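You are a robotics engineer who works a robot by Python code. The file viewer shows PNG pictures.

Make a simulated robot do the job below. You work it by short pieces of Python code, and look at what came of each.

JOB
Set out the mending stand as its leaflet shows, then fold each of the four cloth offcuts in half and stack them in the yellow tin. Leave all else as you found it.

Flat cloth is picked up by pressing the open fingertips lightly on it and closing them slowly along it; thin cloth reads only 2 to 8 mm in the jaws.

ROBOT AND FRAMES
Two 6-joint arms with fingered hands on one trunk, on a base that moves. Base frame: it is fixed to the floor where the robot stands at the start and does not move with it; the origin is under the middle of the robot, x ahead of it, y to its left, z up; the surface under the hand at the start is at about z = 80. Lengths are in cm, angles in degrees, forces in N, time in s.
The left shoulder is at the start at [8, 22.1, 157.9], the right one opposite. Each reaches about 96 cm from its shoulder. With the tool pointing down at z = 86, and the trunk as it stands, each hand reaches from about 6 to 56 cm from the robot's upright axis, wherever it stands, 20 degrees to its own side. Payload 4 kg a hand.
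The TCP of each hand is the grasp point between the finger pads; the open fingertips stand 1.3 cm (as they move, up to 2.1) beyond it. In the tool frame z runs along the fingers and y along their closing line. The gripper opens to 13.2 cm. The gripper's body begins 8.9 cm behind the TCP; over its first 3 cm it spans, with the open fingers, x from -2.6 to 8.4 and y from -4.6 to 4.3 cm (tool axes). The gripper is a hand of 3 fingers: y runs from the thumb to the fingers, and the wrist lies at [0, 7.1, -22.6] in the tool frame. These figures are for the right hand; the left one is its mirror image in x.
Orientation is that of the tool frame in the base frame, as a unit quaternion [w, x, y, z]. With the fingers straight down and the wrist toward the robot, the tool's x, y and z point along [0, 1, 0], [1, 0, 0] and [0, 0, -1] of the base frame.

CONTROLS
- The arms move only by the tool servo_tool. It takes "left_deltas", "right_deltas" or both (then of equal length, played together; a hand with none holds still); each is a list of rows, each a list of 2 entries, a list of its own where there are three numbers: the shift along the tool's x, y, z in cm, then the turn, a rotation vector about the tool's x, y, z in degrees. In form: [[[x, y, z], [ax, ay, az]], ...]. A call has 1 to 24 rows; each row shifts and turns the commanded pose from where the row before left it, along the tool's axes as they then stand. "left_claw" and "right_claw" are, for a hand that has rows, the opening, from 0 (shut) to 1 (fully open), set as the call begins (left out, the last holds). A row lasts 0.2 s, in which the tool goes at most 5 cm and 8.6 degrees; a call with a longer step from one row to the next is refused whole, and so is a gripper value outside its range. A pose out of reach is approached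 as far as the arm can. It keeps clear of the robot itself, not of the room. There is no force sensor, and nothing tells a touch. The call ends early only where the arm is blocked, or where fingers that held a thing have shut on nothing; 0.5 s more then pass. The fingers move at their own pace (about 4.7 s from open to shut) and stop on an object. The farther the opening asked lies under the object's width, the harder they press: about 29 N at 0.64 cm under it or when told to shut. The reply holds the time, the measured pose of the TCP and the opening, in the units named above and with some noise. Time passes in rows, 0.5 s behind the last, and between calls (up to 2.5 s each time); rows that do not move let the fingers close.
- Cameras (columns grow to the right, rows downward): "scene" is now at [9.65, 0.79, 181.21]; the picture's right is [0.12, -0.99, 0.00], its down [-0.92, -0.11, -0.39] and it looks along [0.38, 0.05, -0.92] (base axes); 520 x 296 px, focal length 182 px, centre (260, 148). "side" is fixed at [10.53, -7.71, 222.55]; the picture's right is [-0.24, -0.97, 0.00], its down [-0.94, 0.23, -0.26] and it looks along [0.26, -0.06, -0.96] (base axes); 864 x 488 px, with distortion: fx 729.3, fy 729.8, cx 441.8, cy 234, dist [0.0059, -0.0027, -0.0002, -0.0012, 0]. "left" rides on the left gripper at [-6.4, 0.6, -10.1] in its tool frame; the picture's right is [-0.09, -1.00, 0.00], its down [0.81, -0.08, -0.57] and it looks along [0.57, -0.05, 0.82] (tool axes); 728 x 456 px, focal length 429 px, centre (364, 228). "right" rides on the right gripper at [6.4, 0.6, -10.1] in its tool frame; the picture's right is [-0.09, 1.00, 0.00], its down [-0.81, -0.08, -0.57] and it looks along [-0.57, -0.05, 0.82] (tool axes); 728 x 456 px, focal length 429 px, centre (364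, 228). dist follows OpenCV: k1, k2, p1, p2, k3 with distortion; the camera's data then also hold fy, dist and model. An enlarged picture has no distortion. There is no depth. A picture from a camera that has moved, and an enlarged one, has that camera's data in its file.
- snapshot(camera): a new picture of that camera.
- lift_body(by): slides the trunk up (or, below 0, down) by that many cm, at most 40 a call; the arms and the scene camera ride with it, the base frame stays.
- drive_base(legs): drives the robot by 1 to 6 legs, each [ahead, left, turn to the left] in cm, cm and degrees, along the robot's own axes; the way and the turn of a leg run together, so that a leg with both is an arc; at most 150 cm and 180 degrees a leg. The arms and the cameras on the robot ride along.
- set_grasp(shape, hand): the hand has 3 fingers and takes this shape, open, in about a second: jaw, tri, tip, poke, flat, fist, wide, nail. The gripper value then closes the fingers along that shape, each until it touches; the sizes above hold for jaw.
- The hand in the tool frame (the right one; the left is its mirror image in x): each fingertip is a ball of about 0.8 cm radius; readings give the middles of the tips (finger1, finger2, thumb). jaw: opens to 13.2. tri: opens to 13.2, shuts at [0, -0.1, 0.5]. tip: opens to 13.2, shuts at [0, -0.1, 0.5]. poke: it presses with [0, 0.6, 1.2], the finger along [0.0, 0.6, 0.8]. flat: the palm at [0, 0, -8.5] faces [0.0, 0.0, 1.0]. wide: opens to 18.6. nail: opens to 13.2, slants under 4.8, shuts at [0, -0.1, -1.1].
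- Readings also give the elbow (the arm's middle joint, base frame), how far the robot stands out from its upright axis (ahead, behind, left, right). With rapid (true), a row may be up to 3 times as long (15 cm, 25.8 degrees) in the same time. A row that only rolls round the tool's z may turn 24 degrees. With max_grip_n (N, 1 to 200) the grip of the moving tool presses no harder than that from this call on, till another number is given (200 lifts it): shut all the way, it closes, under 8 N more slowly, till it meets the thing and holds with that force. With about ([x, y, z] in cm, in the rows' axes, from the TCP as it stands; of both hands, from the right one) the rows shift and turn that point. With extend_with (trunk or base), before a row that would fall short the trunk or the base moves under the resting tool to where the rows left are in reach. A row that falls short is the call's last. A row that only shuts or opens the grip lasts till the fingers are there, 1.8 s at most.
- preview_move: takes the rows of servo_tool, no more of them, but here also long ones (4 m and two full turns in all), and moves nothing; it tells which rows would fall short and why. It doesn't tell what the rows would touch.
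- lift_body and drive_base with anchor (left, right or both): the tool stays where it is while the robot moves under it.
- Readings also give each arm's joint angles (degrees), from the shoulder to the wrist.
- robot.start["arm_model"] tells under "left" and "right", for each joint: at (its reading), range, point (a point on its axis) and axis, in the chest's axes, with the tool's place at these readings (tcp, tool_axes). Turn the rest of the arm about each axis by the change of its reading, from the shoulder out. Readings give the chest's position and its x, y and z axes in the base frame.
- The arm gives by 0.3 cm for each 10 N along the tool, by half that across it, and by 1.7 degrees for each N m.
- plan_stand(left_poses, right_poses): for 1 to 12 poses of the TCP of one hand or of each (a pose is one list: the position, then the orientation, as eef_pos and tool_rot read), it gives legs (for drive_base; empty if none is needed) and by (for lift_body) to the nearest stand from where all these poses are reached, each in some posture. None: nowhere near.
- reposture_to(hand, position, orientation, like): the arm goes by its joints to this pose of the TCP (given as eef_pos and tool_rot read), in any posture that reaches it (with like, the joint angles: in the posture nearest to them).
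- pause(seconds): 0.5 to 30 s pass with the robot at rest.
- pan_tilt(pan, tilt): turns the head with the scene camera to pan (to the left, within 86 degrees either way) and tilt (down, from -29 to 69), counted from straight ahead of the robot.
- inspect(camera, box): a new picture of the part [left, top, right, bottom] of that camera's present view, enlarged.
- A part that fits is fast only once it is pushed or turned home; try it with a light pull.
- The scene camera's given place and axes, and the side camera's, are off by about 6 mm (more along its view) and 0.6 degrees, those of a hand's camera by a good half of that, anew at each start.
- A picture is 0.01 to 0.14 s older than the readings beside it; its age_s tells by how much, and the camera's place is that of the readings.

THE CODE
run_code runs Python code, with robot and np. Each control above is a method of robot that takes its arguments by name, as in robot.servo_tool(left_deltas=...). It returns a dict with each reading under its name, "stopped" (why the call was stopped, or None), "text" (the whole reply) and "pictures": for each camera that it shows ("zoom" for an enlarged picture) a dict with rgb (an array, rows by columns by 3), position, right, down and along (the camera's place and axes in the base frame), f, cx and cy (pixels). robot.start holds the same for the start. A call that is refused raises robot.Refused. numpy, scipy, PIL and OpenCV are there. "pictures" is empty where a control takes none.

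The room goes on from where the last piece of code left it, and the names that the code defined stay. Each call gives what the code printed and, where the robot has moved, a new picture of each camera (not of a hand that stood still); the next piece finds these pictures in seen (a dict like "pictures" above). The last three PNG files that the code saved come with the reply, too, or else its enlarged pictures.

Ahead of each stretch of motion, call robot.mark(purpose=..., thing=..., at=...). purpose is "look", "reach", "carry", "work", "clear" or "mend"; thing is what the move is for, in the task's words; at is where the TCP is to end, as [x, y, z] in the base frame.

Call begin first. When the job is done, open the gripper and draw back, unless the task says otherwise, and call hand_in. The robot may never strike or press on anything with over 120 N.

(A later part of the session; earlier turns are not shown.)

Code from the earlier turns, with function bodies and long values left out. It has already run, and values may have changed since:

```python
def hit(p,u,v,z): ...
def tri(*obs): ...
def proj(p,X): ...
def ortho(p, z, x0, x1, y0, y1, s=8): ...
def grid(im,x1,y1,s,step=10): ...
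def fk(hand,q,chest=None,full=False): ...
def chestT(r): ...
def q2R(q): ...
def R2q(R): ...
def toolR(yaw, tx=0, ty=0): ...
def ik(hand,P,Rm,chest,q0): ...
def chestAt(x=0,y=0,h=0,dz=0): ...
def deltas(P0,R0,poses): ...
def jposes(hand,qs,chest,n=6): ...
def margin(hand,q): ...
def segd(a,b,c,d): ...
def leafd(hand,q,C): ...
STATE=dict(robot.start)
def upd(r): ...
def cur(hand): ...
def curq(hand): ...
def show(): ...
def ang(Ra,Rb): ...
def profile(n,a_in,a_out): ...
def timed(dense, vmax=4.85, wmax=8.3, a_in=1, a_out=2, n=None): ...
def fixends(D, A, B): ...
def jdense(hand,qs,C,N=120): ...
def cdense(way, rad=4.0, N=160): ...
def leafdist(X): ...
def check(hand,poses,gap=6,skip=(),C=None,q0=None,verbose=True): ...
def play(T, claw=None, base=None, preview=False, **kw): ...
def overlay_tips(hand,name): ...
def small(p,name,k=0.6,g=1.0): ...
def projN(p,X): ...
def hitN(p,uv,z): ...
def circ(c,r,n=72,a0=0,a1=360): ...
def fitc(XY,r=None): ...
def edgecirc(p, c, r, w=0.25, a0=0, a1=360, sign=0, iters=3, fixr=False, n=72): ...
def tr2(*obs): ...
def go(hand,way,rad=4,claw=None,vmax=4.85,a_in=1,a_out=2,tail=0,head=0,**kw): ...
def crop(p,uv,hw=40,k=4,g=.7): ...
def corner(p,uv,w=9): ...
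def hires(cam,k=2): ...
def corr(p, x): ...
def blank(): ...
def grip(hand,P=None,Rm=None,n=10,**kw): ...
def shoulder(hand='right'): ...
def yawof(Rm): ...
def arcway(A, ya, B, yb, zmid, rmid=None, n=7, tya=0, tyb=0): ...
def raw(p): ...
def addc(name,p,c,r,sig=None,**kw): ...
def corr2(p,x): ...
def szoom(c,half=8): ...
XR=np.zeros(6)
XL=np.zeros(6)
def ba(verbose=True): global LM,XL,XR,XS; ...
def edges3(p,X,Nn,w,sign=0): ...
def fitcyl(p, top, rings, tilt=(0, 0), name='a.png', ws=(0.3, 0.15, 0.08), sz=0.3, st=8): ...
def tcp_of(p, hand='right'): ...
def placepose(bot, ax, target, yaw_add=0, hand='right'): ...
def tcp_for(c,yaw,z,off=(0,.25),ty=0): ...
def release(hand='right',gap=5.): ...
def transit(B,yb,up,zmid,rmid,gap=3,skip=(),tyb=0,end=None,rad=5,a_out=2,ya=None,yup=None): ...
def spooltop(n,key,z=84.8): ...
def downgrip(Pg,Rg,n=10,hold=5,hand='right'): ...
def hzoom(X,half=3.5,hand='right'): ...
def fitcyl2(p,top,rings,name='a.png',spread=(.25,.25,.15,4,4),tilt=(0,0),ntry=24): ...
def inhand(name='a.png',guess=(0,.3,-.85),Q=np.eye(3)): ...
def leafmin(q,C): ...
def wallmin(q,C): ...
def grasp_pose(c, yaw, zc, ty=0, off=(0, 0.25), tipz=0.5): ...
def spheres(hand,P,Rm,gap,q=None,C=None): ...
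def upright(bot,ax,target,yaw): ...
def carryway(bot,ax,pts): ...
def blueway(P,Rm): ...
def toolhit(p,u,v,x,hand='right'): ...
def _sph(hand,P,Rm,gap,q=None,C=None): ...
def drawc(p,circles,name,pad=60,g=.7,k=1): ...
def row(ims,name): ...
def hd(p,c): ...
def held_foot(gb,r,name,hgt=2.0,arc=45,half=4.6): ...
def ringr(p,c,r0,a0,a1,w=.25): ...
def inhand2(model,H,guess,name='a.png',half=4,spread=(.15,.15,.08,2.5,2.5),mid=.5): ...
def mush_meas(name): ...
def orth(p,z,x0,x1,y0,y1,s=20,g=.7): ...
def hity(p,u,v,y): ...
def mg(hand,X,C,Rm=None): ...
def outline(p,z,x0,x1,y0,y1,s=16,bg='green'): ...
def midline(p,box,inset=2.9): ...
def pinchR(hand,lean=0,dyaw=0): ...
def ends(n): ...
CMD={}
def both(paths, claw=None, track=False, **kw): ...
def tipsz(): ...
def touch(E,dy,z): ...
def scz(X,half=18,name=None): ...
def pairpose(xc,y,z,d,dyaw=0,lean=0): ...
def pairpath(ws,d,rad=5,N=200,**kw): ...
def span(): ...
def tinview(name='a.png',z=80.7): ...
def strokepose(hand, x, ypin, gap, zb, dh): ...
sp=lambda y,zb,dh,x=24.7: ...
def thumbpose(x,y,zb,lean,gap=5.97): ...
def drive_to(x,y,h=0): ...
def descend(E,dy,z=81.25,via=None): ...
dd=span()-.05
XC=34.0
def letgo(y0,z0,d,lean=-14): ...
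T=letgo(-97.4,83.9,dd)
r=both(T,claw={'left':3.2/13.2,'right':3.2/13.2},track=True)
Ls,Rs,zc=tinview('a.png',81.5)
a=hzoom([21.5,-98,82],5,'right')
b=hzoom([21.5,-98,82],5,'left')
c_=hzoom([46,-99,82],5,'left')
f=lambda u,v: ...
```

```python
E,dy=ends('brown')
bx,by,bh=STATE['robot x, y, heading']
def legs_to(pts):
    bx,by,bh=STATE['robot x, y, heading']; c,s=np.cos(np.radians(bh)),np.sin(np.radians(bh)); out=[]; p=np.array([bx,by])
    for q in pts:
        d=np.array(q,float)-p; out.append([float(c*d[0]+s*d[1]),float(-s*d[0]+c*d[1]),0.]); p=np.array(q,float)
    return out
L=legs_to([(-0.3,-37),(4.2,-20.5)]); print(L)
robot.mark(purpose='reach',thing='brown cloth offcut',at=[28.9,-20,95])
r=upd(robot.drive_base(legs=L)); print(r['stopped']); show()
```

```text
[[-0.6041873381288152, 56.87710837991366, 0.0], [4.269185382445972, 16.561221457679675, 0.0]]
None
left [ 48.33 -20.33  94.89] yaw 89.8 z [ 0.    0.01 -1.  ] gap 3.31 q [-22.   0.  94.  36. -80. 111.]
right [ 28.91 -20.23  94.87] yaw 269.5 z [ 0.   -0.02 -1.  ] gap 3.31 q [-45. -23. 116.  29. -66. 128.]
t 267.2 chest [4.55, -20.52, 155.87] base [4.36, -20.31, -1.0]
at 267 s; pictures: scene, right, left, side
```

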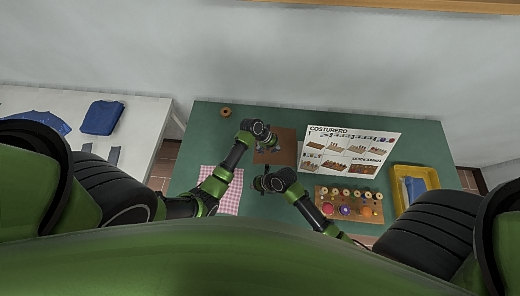

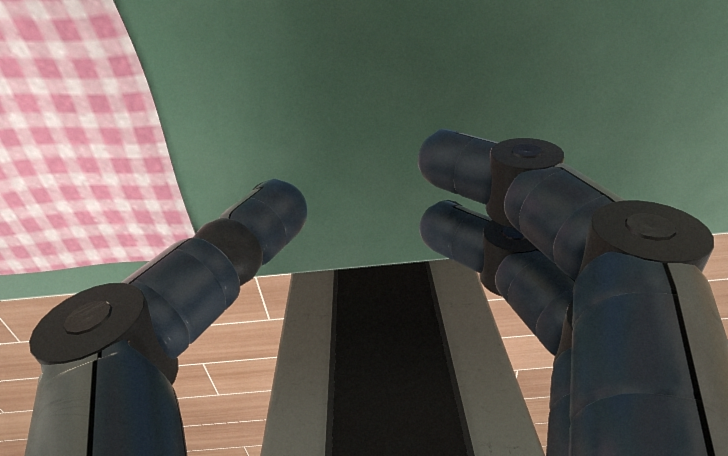

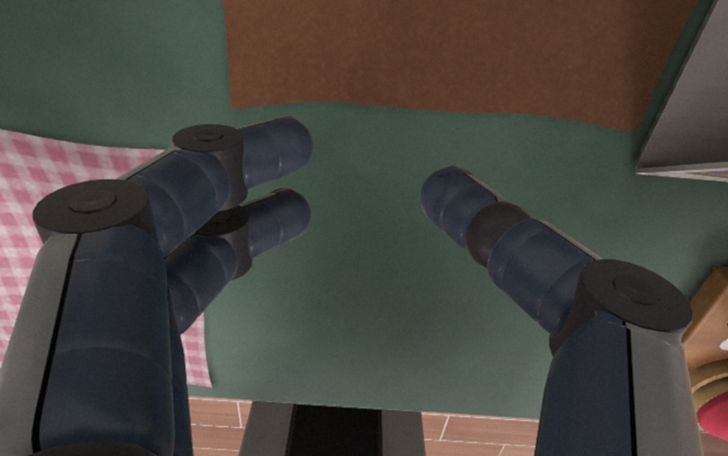

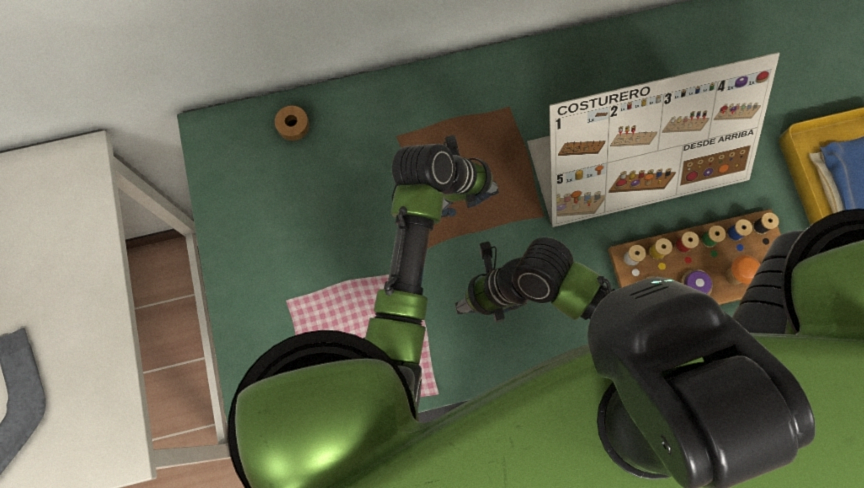

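```python
ZH=100.5; DZ=-15
D={h:cdense([cur(h),(np.r_[E[h],ZH],pinchR(h,0,dy))],3,100) for h in('right','left')}; T=timed(D,vmax=4.6,a_in=1,a_out=2)
Q={}
for h in T: Q[h]=check(h,T[h],4.5)
for k in(5,10,15):
    C=chestT(STATE).copy(); C[2,3]-=k
    for h in T: check(h,[(np.r_[E[h],ZH-k],pinchR(h,0,dy))],4.5,C=C,q0=Q[h][-1])
for h in T: check(h,[(np.r_[E[h],z],pinchR(h,0,dy)) for z in(85,83,81.25)],4.5,C=C,q0=Q[h][-1])
for n,X,r_ in spheres('right',np.r_[E['right'],81.25],pinchR('right',0,dy),4.5,ik('right',np.r_[E['right'],81.25],pinchR('right',0,dy),C,Q['right'][-1])[0],C): print(n,X.round(1),r_,round(leafdist(X)-r_,1))
play(T,preview=True)
```

```text
right 7 rows; joint margin (np.float64(23.7), 6, [-18.0, 2.0, 102.0, 37.0, -91.0, 111.0]) max step 6 end q [-18.   2. 102.  37. -91. 111.] near: {}
left 7 rows; joint margin (np.float64(33.9), 2, [-19.0, 15.0, 80.0, 37.0, -81.0, 110.0]) max step 9 end q [-18.  36.  53.  38. -77. 105.] near: {}
right 1 rows; joint margin (np.float64(23.7), 0, [-18.0, 2.0, 102.0, 37.0, -91.0, 111.0]) max step 0 end q [-18.   2. 102.  37. -91. 111.] near: {}
left 1 rows; joint margin (np.float64(38.3), 0, [-18.0, 36.0, 53.0, 38.0, -77.0, 105.0]) max step 0 end q [-18.  36.  53.  38. -77. 105.] near: {}
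right 1 rows; joint margin (np.float64(23.7), 0, [-18.0, 2.0, 102.0, 37.0, -91.0, 111.0]) max step 0 end q [-18.   2. 102.  37. -91. 111.] near: {}
left 1 rows; joint margin (np.float64(38.3), 0, [-18.0, 36.0, 53.0, 38.0, -77.0, 105.0]) max step 0 end q [-18.  36.  53.  38. -77. 105.] near: {}
right 1 rows; joint margin (np.float64(23.7), 0, [-18.0, 2.0, 102.0, 37.0, -91.0, 111.0]) max step 0 end q [-18.   2. 102.  37. -91. 111.] near: {}
left 1 rows; joint margin (np.float64(38.3), 0, [-18.0, 36.0, 53.0, 38.0, -77.0, 105.0]) max step 0 end q [-18.  36.  53.  38. -77. 105.] near: {}
right 3 rows; joint margin (np.float64(24.4), 0, [-18.0, 2.0, 102.0, 37.0, -91.0, 111.0]) max step 3 end q [-18.   1.  96.  37. -86. 107.] near: {'table': (-0.2, 'tip', 2)}
left 3 rows; joint margin (np.float64(39.1), 0, [-18.0, 36.0, 52.0, 38.0, -76.0, 104.0]) max step 5 end q [-18.  38.  42.  39. -70.  99.] near: {'table': (-0.2, 'tip', 2)}
tip [ 50.1 -27.7  80.8] 0.85 10.6
tip [ 47.7 -27.7  80.8] 0.85 9.7
tip [ 48.8 -21.6  80.7] 0.85 15.9
fing [ 50.1 -28.8  82.9] 1.1 8.8
fing [ 47.7 -28.9  82.9] 1.1 8.1
fing [ 48.8 -20.4  82.8] 1.1 16.6
kn [ 50.2 -29.7  86.1] 1.2 7.4
kn [ 47.6 -29.8  86.1] 1.2 6.9
kn [ 48.7 -19.4  86. ] 1.2 17.3
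body [ 48.8 -24.5  92.2] 4.6 8.8
body [ 48.9 -27.4  98.3] 4.3 7.1
cam [ 55.7 -24.9  92.1] 2.4 11.3
cam [ 54.9 -25.3  96.3] 2.0 10.6
wrist [ 49.  -31.4 104. ] 5.0 4.7
fore [ 16.1 -41.4 103.5] 5.2 30.2
fore [ 18.6 -40.6 103.5] 5.2 28.1
fore [ 21.1 -39.9 103.5] 5.2 25.9
fore [ 23.7 -39.1 103.6] 5.2 23.7
fore [ 26.2 -38.3 103.6] 5.2 21.6
fore [ 28.7 -37.5 103.7] 3.6 21.0
fore [ 31.3 -36.8 103.7] 3.6 18.9
fore [ 33.8 -36.  103.7] 3.6 16.8
fore [ 36.3 -35.2 103.8] 4.2 14.1
fore [ 38.8 -34.4 103.8] 4.2 12.1
fore [ 41.4 -33.7 103.9] 4.2 10.2
fore [ 43.9 -32.9 103.9] 4.2 8.4
fore [ 46.4 -32.1 103.9] 4.2 6.8
fore [ 49.  -31.4 104. ] 4.2 5.5
['every row is in reach']
at 267 s; pictures: scene, side
```

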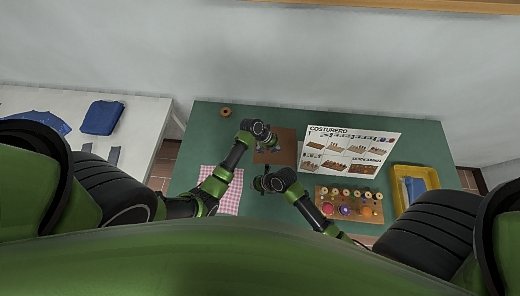

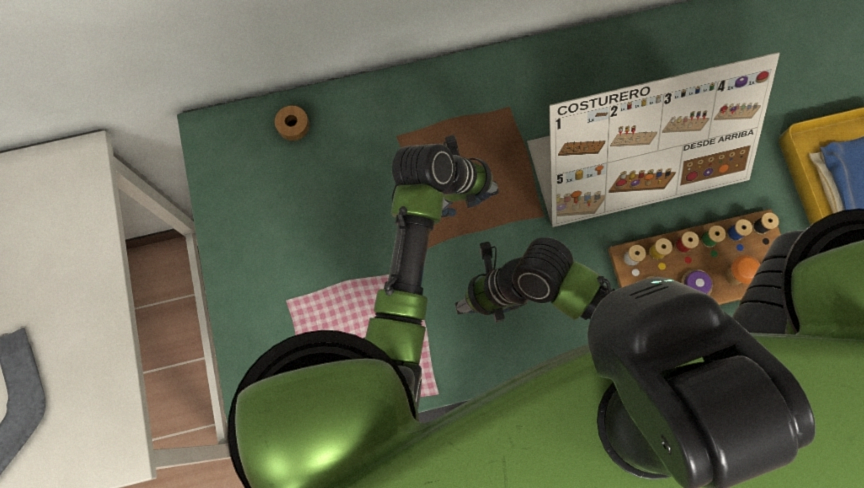

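```python
robot.mark(purpose='reach',thing='brown cloth offcut',at=[*E['right'].round(1).tolist(),81.3])
r=both(T,claw={'left':4.5/13.2,'right':4.5/13.2}); print(r['stopped'])
if not r['stopped']:
    r=upd(robot.lift_body(by=-15)); print(r['stopped'])
show()
```

```text
None
None
left [ 68.51 -24.16  85.55] yaw 91.3 z [-0.    0.01 -1.  ] gap 4.52 q [-18.  34.  56.  37. -78. 106.]
right [ 48.82 -24.5   85.61] yaw 270.8 z [ 0.   -0.02 -1.  ] gap 4.48 q [-18.   1. 104.  37. -91. 112.]
t 272.6 chest [4.8, -20.43, 140.84] base [4.36, -20.31, -1.0]
at 273 s; pictures: scene, right, left, side
```

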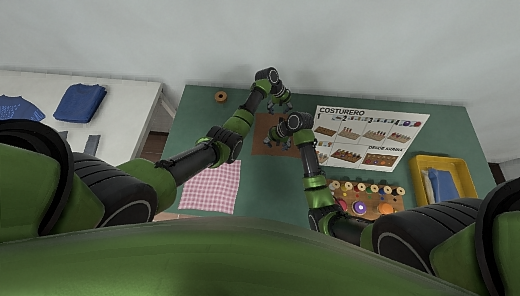

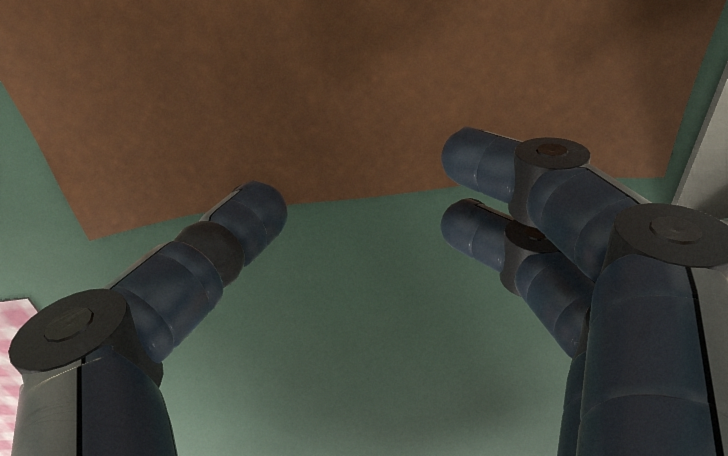

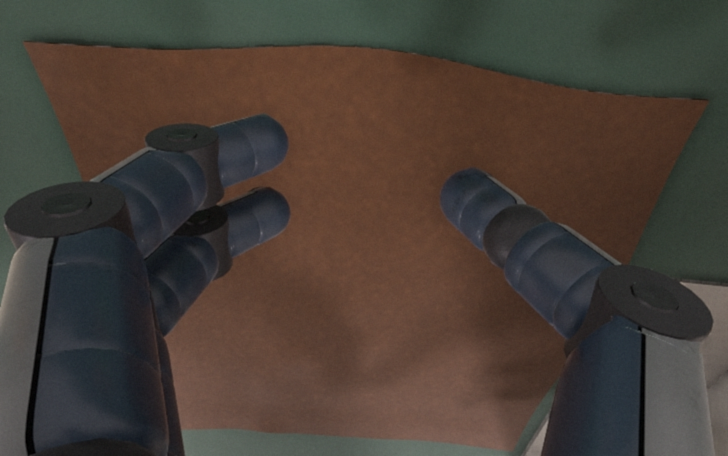

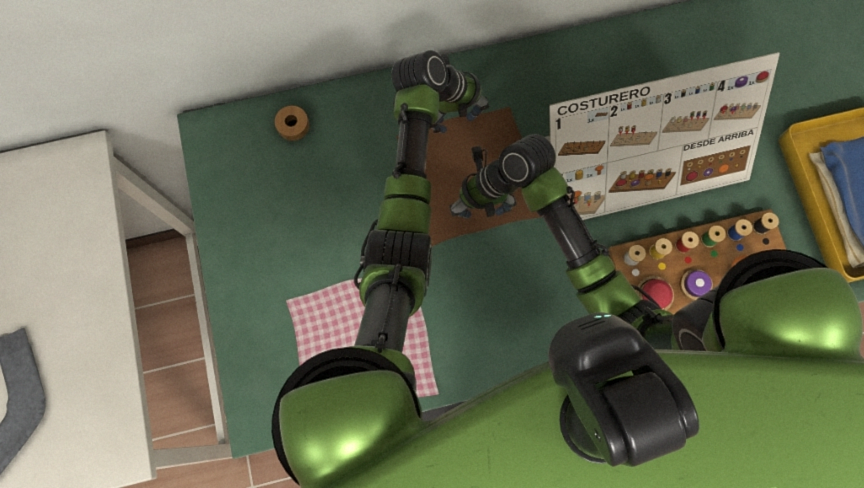

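```python
Rr=corr2(dict(seen['right']),XR); Ll=corr2(dict(seen['left']),XL)
ok=True
for nm,p,pts,ref in(('R near',Rr,[(89,240),(665,177)],-24.55),('L far',Ll,[(23,41),(709,100)],-24.1)):
    X=[hit(p,u,v,80.2) for u,v in pts]; m=(X[0]+X[1])/2; print(nm,X,'mid',m); ok&=abs(m[1]-ref)<.6
if ok:
    r=touch(E,dy,81.25); print(r['stopped']); show(); tipsz()
```

```text
R near [array([ 44.98, -12.21,  80.2 ]), array([ 45.81, -36.99,  80.2 ])] mid [ 45.4 -24.6  80.2]
L far [array([ 70.45, -12.22,  80.2 ]), array([ 71.32, -36.36,  80.2 ])] mid [ 70.88 -24.29  80.2 ]
None
left [ 68.48 -24.29  81.53] yaw 90.9 z [ 0.    0.01 -1.  ] gap 4.45 q [-18.  36.  45.  39. -71. 100.]
right [ 48.83 -24.54  81.51] yaw 271.4 z [ 0.   -0.01 -1.  ] gap 4.48 q [-18.   0.  97.  38. -86. 107.]
t 274.2 chest [4.58, -20.42, 140.86] base [4.36, -20.31, -1.0]
left cmd-meas [-0.01  0.01 -0.28] tip bottoms [np.float64(80.23), np.float64(80.27), np.float64(80.25)] [[-1.25, 3.08, 0.55], [1.24, 3.0, 0.5], [-0.07, -3.11, 0.44]]
right cmd-meas [ 0.01 -0.11 -0.26] tip bottoms [np.float64(80.22), np.float64(80.29), np.float64(80.25)] [[1.18, 2.98, 0.53], [-1.23, 3.08, 0.45], [0.04, -3.2, 0.42]]
at 274 s; pictures: scene, right, left, side
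```

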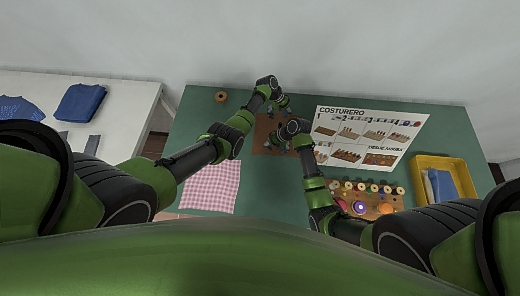

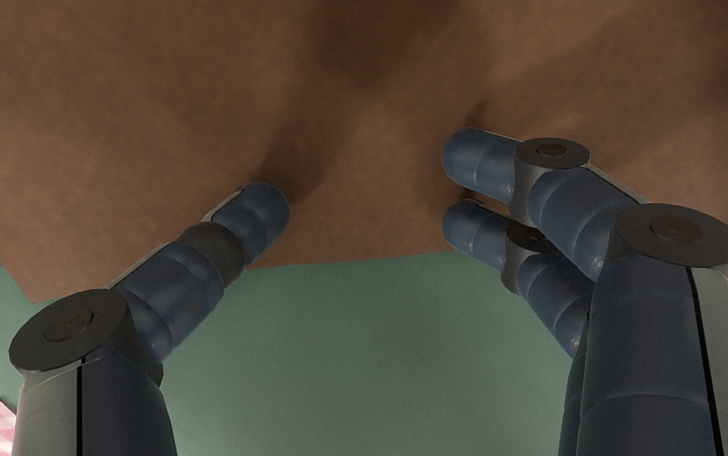

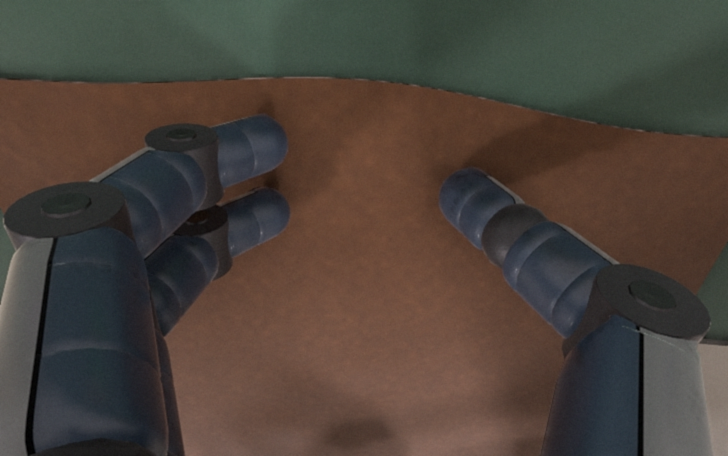

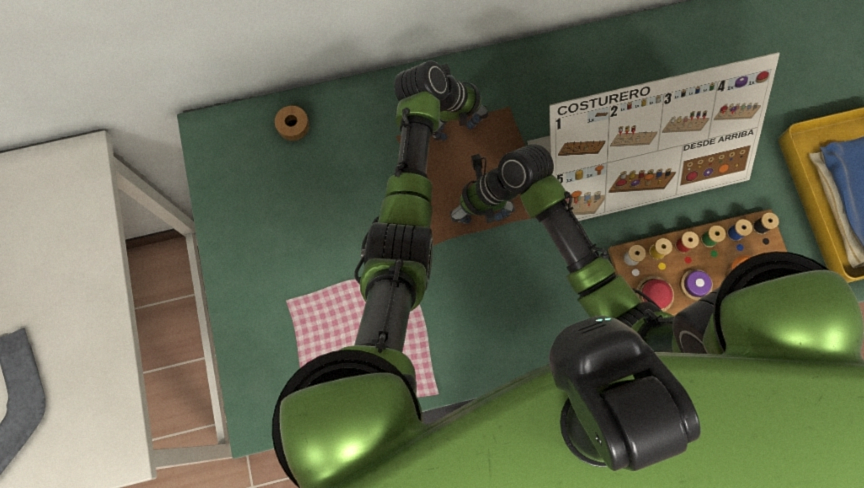

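```python
robot.mark(purpose='work',thing='brown cloth offcut',at=[*E['right'].round(1).tolist(),81.5])
r=both({h:[CMD[h]]*9 for h in E},claw={'left':0,'right':0},track=True,max_grip_n=25)
print(r['stopped']); show(); tipsz()
```

```text
None
left [ 68.48 -24.28  81.31] yaw 90.9 z [ 0.    0.02 -1.  ] gap 0.99 q [-18.  36.  45.  39. -71. 100.]
right [ 48.87 -24.64  81.33] yaw 271.3 z [ 0.   -0.02 -1.  ] gap 0.91 q [-18.   0.  97.  37. -86. 107.]
t 278.5 chest [4.71, -20.44, 140.85] base [4.36, -20.31, -1.0]
left cmd-meas [-0.01 -0.   -0.06] tip bottoms [np.float64(80.28), np.float64(80.24), np.float64(80.23)] [[-1.26, -0.42, 0.22], [1.19, -0.47, 0.26], [0.05, -2.07, 0.24]]
right cmd-meas [-0.03 -0.01 -0.08] tip bottoms [np.float64(80.11), np.float64(80.35), np.float64(80.45)] [[1.19, -0.26, 0.42], [-1.12, 0.08, 0.18], [0.05, -1.47, 0.06]]
at 279 s; pictures: scene, right, left, side
```

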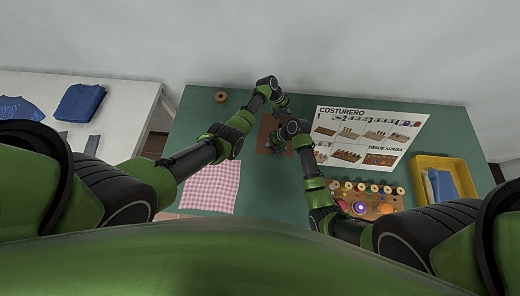

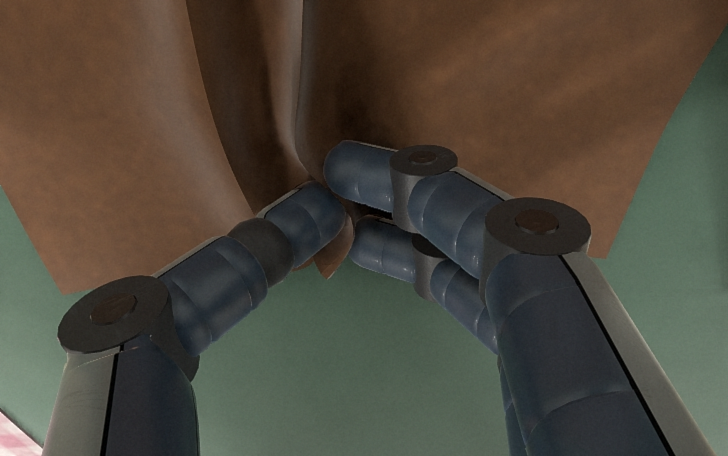

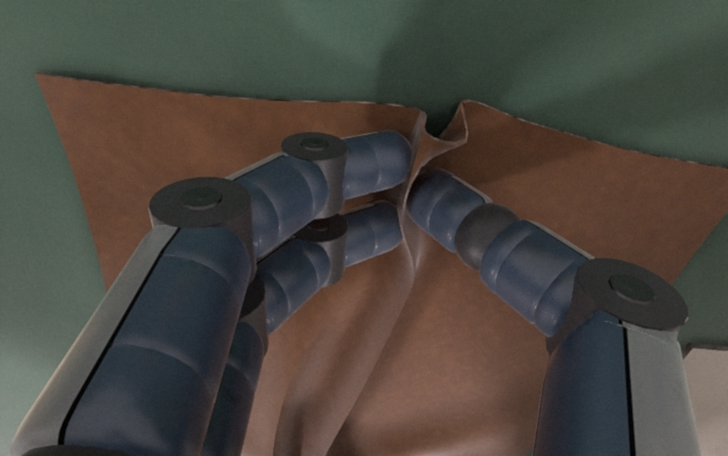

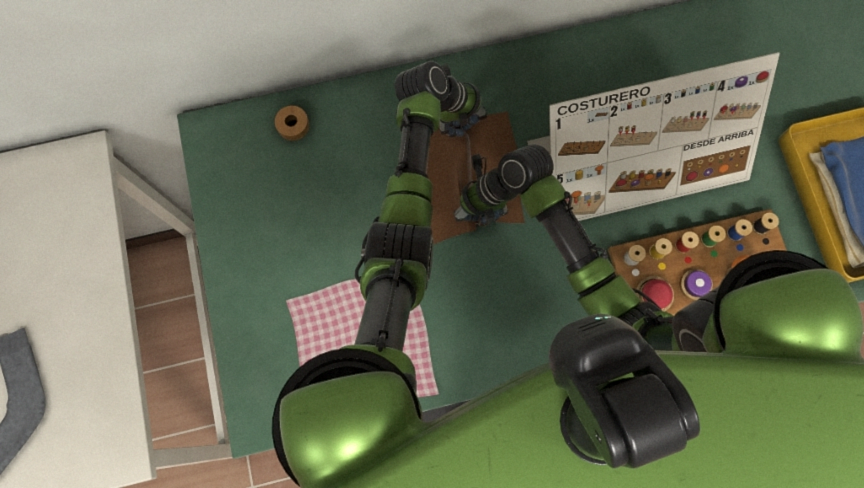

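```python
dd=span()-.05; print(dd)
robot.mark(purpose='work',thing='brown cloth offcut',at=[*E['right'].round(1).tolist(),96.3])
r=upd(robot.lift_body(by=15)); print(r['stopped']); show()
z=scz([58,-25,88],16,'a.png')
```

```text
19.56331435530467
None
left [ 68.42 -24.27  96.12] yaw 90.9 z [-0.    0.02 -1.  ] gap 0.95 q [-18.  36.  45.  38. -71. 100.]
right [ 48.94 -24.64  96.08] yaw 271.3 z [ 0.   -0.02 -1.  ] gap 0.72 q [-18.   0.  97.  37. -86. 107.]
t 280.9 chest [4.8, -20.44, 155.86] base [4.36, -20.31, -1.0]
at 281 s; pictures: scene, right, left, side, a.png
```

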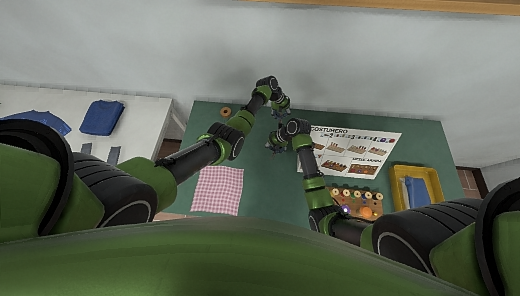

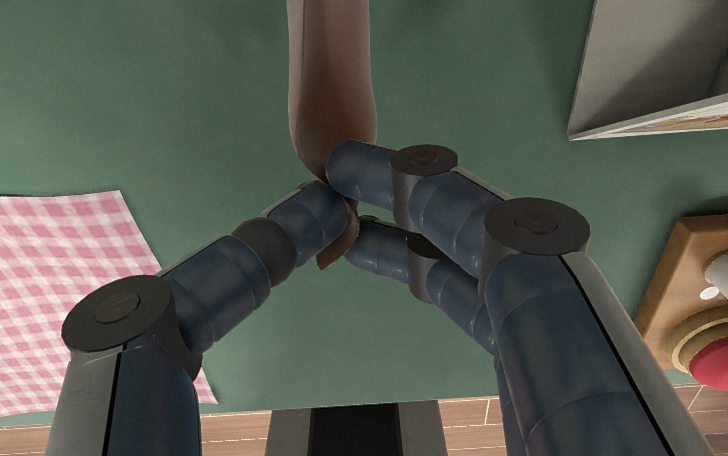

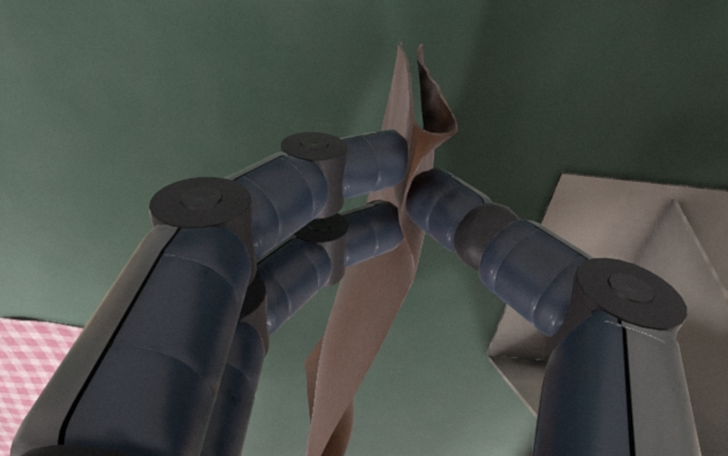

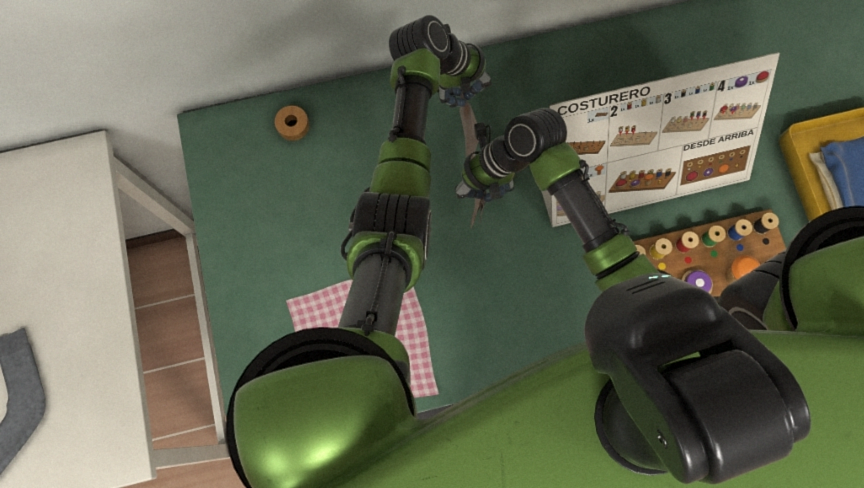

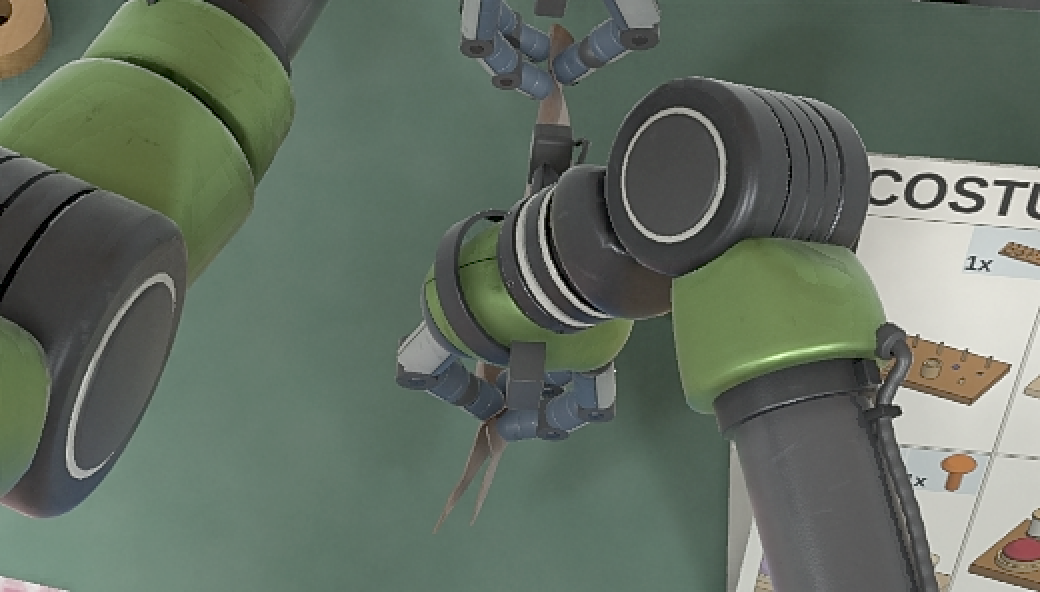

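```python
bx,by,bh=STATE['robot x, y, heading']
T=pairpath([(33.6+bx,by-5.3,106.5,bh,0)],dd,vmax=3.4,a_in=2,a_out=3)
for h in T: check(h,T[h],1)
robot.mark(purpose='carry',thing='brown cloth offcut',at=[24.2,-97.2,85.2])
r=both(T); print(r['stopped']); show()
if not r['stopped'] and min(STATE['left_finger_gap'],STATE['right_finger_gap'])>.3:
    r=upd(robot.drive_base(legs=legs_to([(-0.2,-34),(-0.2,-91.3)]))); print(r['stopped']); show()
z=scz([34,-100,90],19,'a.png')
```

```text
right 10 rows; joint margin (np.float64(9.1), 9, [-34.0, -28.0, 138.0, 31.0, -86.0, 129.0]) max step 6 end q [-34. -28. 138.  31. -86. 129.] near: {}
left 10 rows; joint margin (np.float64(23.5), 9, [-29.0, 6.0, 107.0, 33.0, -92.0, 127.0]) max step 11 end q [-29.   6. 107.  33. -92. 127.] near: {}
None
left [ 47.72 -25.73 106.55] yaw 88.9 z [ 0.    0.02 -1.  ] gap 0.95 q [-30.   6. 108.  33. -92. 127.]
right [ 28.12 -25.49 106.6 ] yaw 269.0 z [ 0.   -0.02 -1.  ] gap 0.72 q [-35. -28. 139.  31. -86. 129.]
t 283.5 chest [4.58, -20.46, 155.86] base [4.36, -20.31, -1.0]
None
left [ 42.87 -97.94 106.57] yaw 88.5 z [ 0.    0.02 -1.  ] gap 0.95 q [-30.   6. 108.  33. -92. 127.]
right [ 23.28 -97.55 106.6 ] yaw 268.7 z [ 0.   -0.02 -1.  ] gap 0.72 q [-35. -28. 138.  31. -86. 129.]
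t 287.9 chest [-0.21, -92.58, 155.85] base [-0.57, -91.88, -1.3]
at 288 s; pictures: scene, right, left, side, a.png
```

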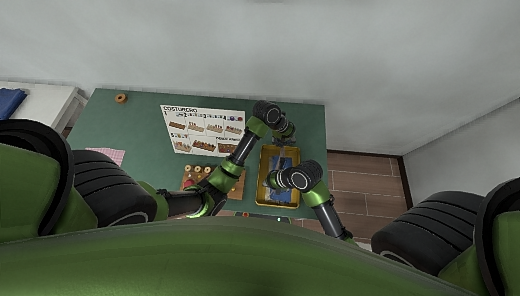

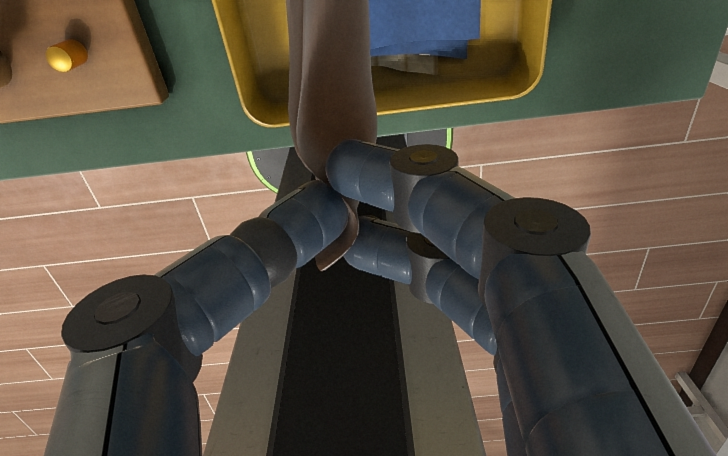

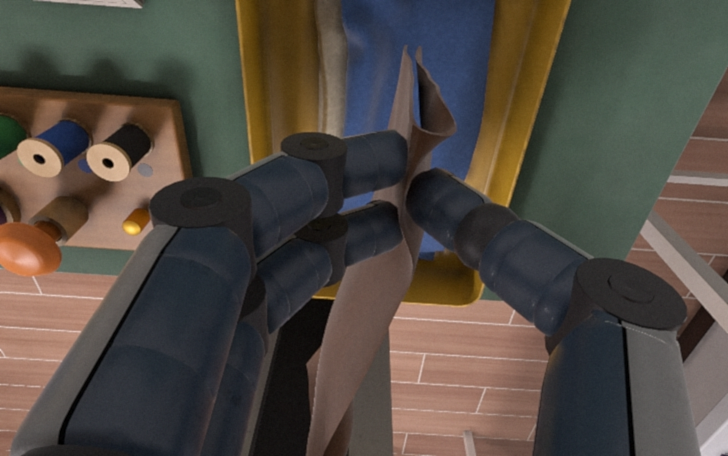

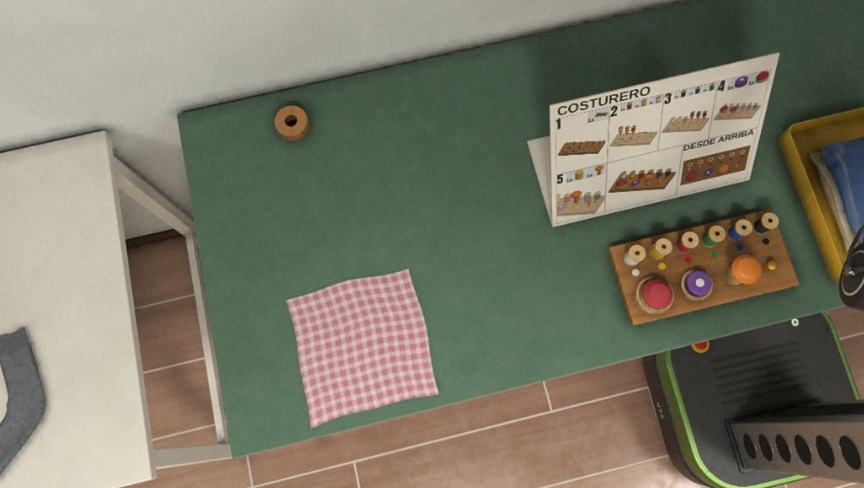

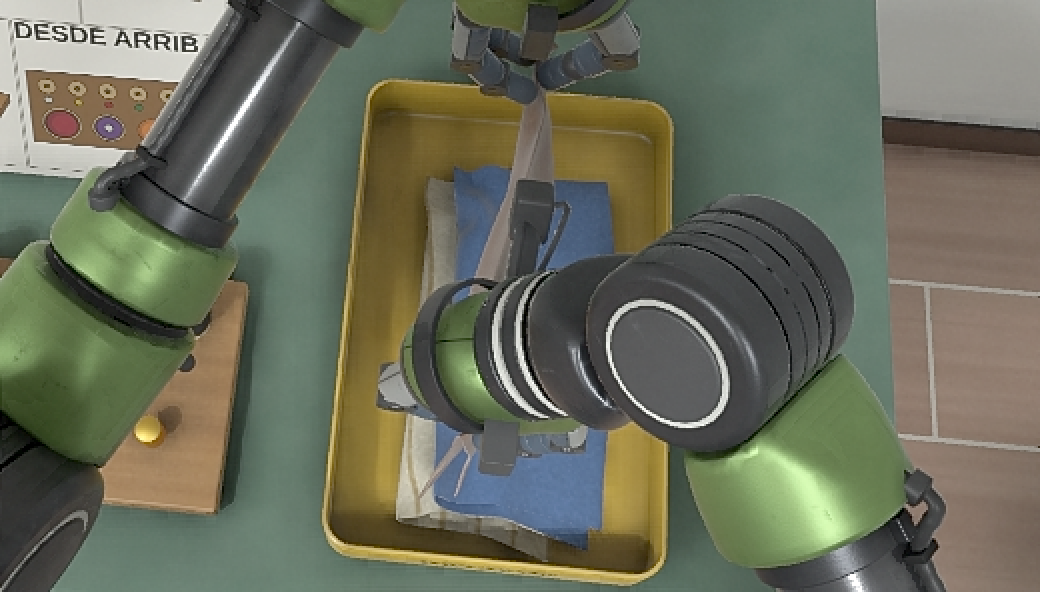

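```python
T=pairpath([(XC,-114,104,0,-8),(XC,-117.5,99,0,-14),(XC,-116.5,95,0,-14)],dd,rad=[6,3],vmax=3.2,a_in=2,a_out=2)
for h in T: check(h,T[h],1)
r=both(T); print(r['stopped']); show(); z=scz([34,-108,86],19,'c.png')
if not r['stopped']:
    T=pairpath([(XC,-109.5,91.0,0,-14),(XC,-102,86.9,0,-14),(XC,-97.0,85.1,0,-14)],dd,rad=[4,4],vmax=1.8,a_in=2,a_out=3)
    for h in T: check(h,T[h],1)
    r=both(T); print(r['stopped']); show()
    Ls,Rs,zc=tinview('a.png',82); small(zc,'b.png',2.4,.7); small(z,'c.png',2,.7)
```

```text
right 11 rows; joint margin (np.float64(8.2), 2, [-21.0, -31.0, 139.0, 34.0, -93.0, 117.0]) max step 7 end q [  7. -32. 123.  25. -94.  82.] near: {}
left 11 rows; joint margin (np.float64(24.5), 0, [-30.0, 7.0, 106.0, 34.0, -91.0, 127.0]) max step 6 end q [-42.  19.  67.  46. -54. 116.] near: {}
None
left [  43.77 -116.31   94.99] yaw 89.8 z [ 0.   -0.22 -0.97] gap 0.95 q [-42.  18.  68.  46. -54. 117.]
right [  24.23 -116.32   95.05] yaw 269.9 z [ 0.   -0.26 -0.97] gap 0.72 q [  8. -33. 123.  25. -94.  82.]
t 290.6 chest [-0.19, -92.21, 155.86] base [-0.56, -91.83, -1.3]
right 15 rows; joint margin (np.float64(21.8), 0, [6.0, -32.0, 122.0, 25.0, -93.0, 83.0]) max step 5 end q [-45. -19.  98.  20. -62. 127.] near: {'table': (3.4, 'tip', 14)}
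left 15 rows; joint margin (np.float64(52.5), 14, [-21.0, 5.0, 68.0, 57.0, -62.0, 89.0]) max step 2 end q [-21.   5.  68.  57. -62.  89.] near: {'table': (3.5, 'tip', 14)}
None
left [ 43.7  -96.99  85.05] yaw 90.4 z [ 0.   -0.22 -0.97] gap 0.91 q [-21.   4.  69.  56. -62.  90.]
right [ 24.21 -96.92  85.04] yaw 269.9 z [ 0.   -0.26 -0.97] gap 0.72 q [-46. -20.  98.  20. -62. 127.]
t 295.2 chest [-0.17, -92.1, 155.86] base [-0.56, -91.83, -1.3]
at 295 s; pictures: scene, right, left, side, a.png, b.png, c.png
```

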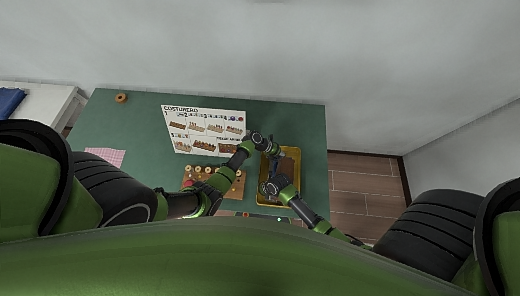

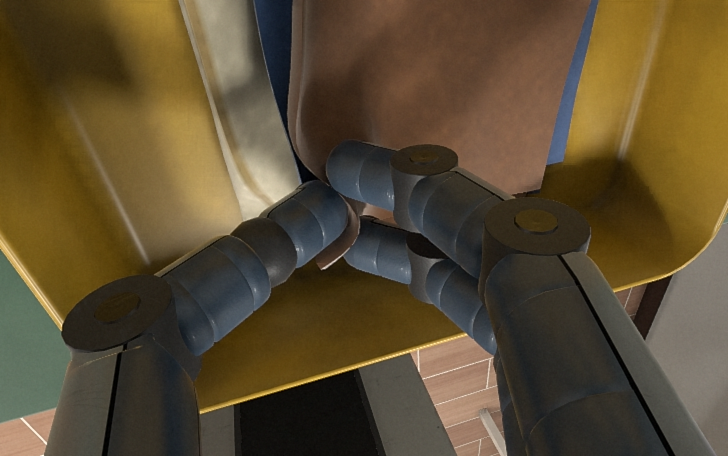

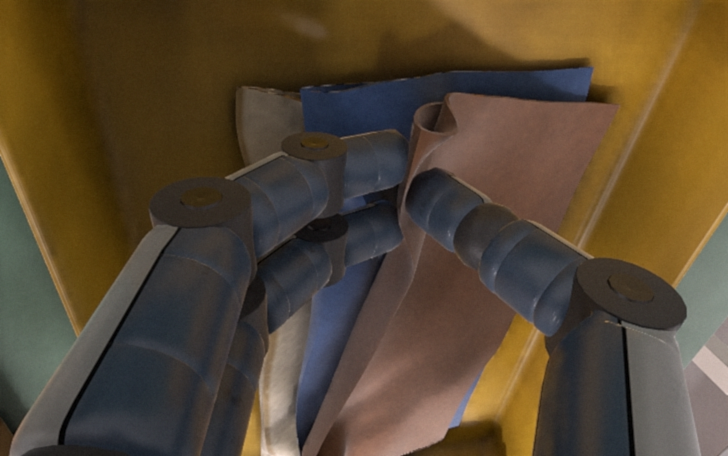

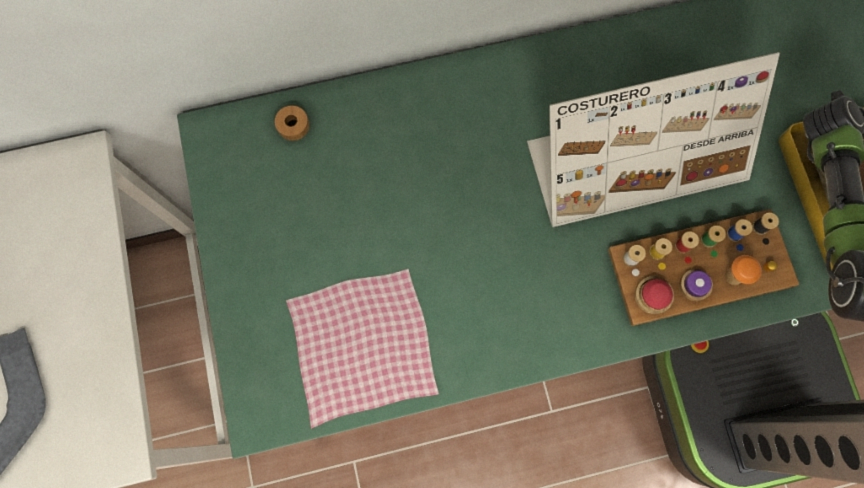

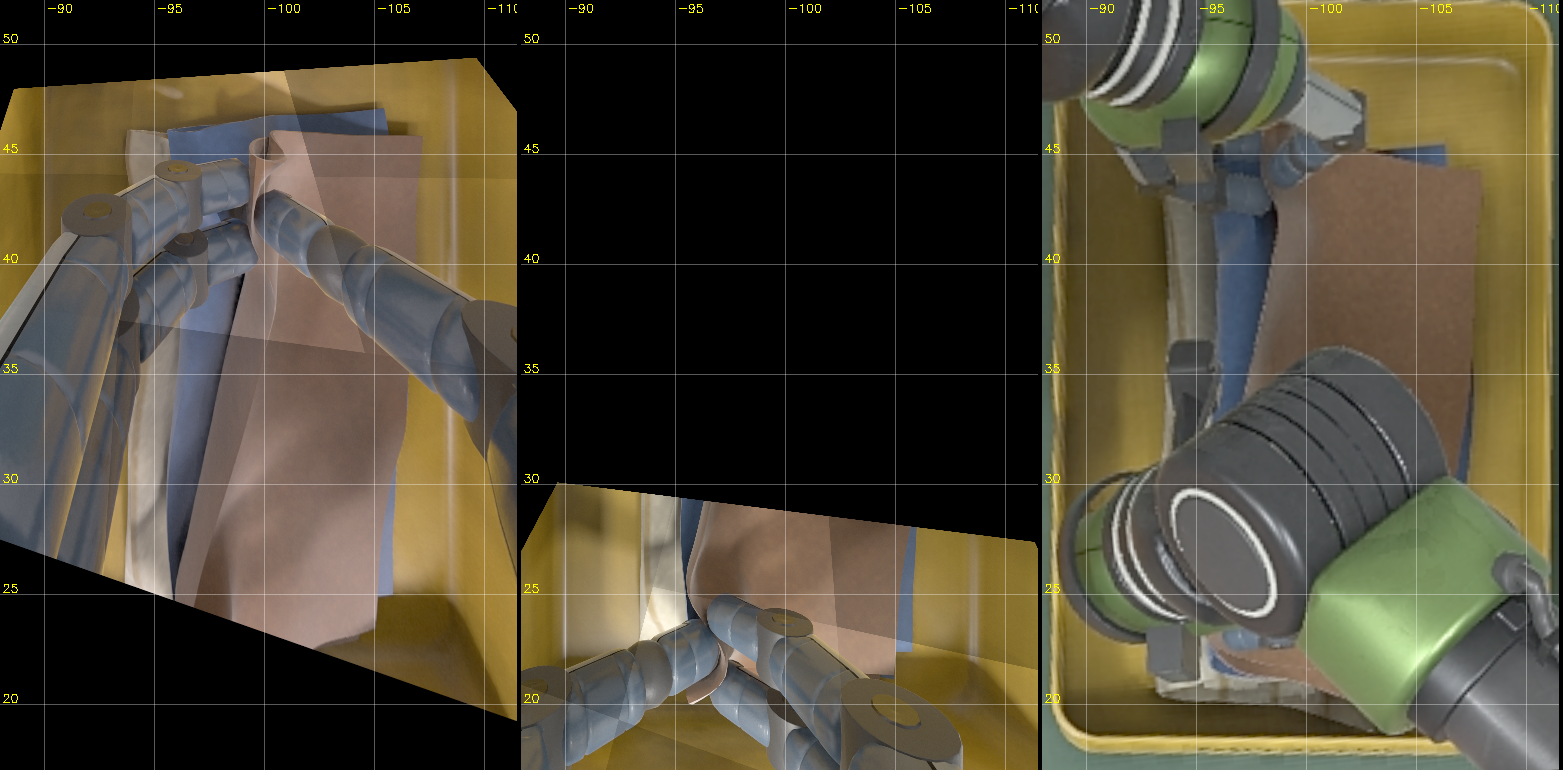

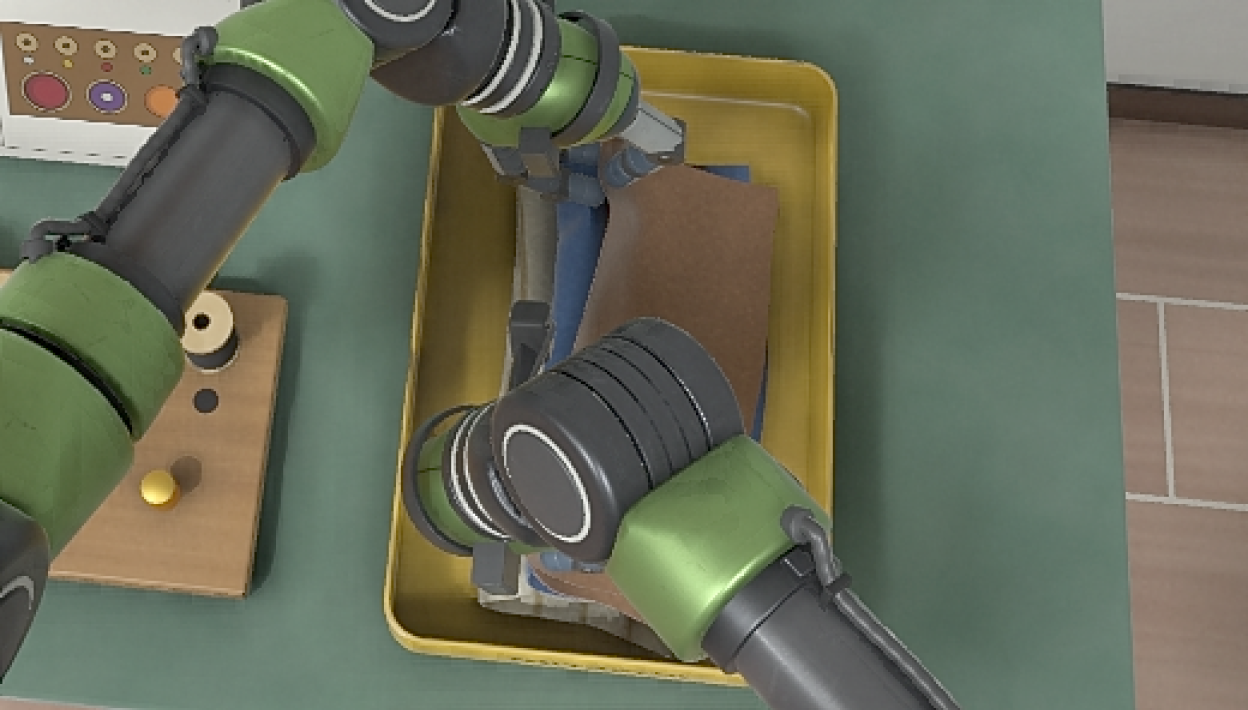

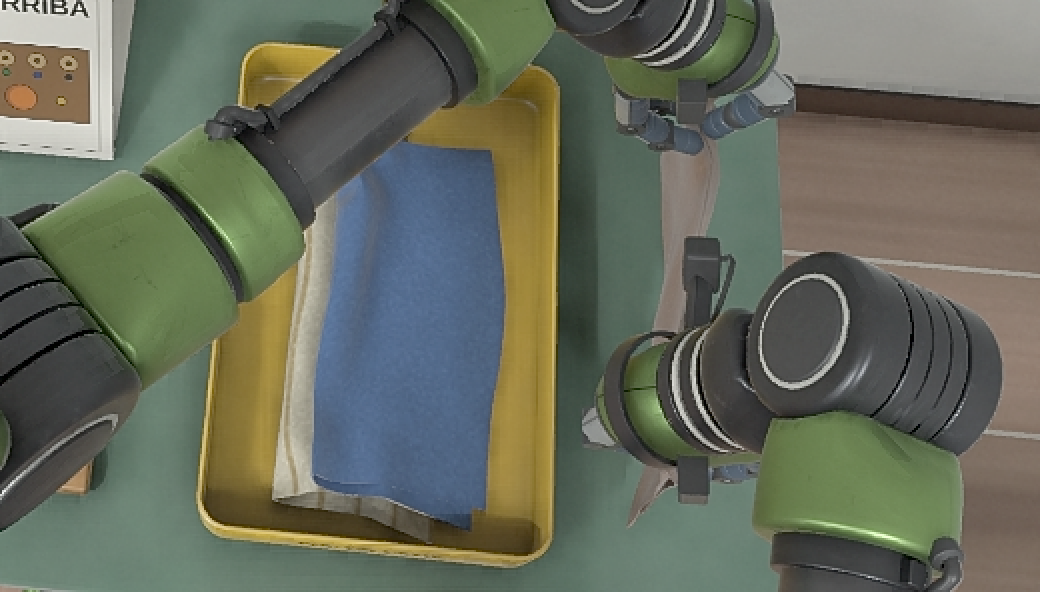

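```python
def hp(h,y,z,l): return pairpose(XC,y,z,dd,0,l)[h]
T={'right':[hp('right',-97.0,85.1,-14)]*3,'left':[hp('left',y,85.1,-14) for y in(-96.6,-96.0,-95.6)]}
r=both(T,track=True); print(r['stopped'])
def letgo2(y0,z0,sw,lean=-14):
    fr=[0,.025,.14,.29,.45,.61,.75,.87,.97,1,1,1]; dz=[0,0,.05,.1,.2,.3,.5,1.15,2.5,5,7.6,None]; ln=[lean,lean+1,lean+3,lean+6,lean+9,lean+12,0,0,0,0,0,0]
    return {h:[hp(h,y0[h]+sw[h]*f,95 if d is None else z0+d,l) for f,d,l in zip(fr,dz,ln)] for h in y0}
T=letgo2({'right':-97.0,'left':-95.6},85.1,{'right':4.2,'left':3.0})
robot.mark(purpose='clear',thing='brown cloth offcut',at=T['right'][-1][0].round(1).tolist())
r=both(T,claw={'left':3.2/13.2,'right':3.2/13.2},track=True); print(r['stopped']); show()
Ls,Rs,zc=tinview('a.png',82); small(zc,'b.png',2.4,.7)
```

```text
None
None
left [ 43.75 -92.64  94.95] yaw 90.2 z [-0.    0.01 -1.  ] gap 3.19 q [-22.   1.  94.  36. -79. 112.]
right [ 24.19 -92.75  94.92] yaw 269.9 z [-0.   -0.02 -1.  ] gap 3.15 q [-43. -24. 116.  31. -67. 126.]
t 300.1 chest [-0.19, -92.11, 155.85] base [-0.56, -91.83, -1.3]
at 300 s; pictures: scene, right, left, side, a.png, b.png
```

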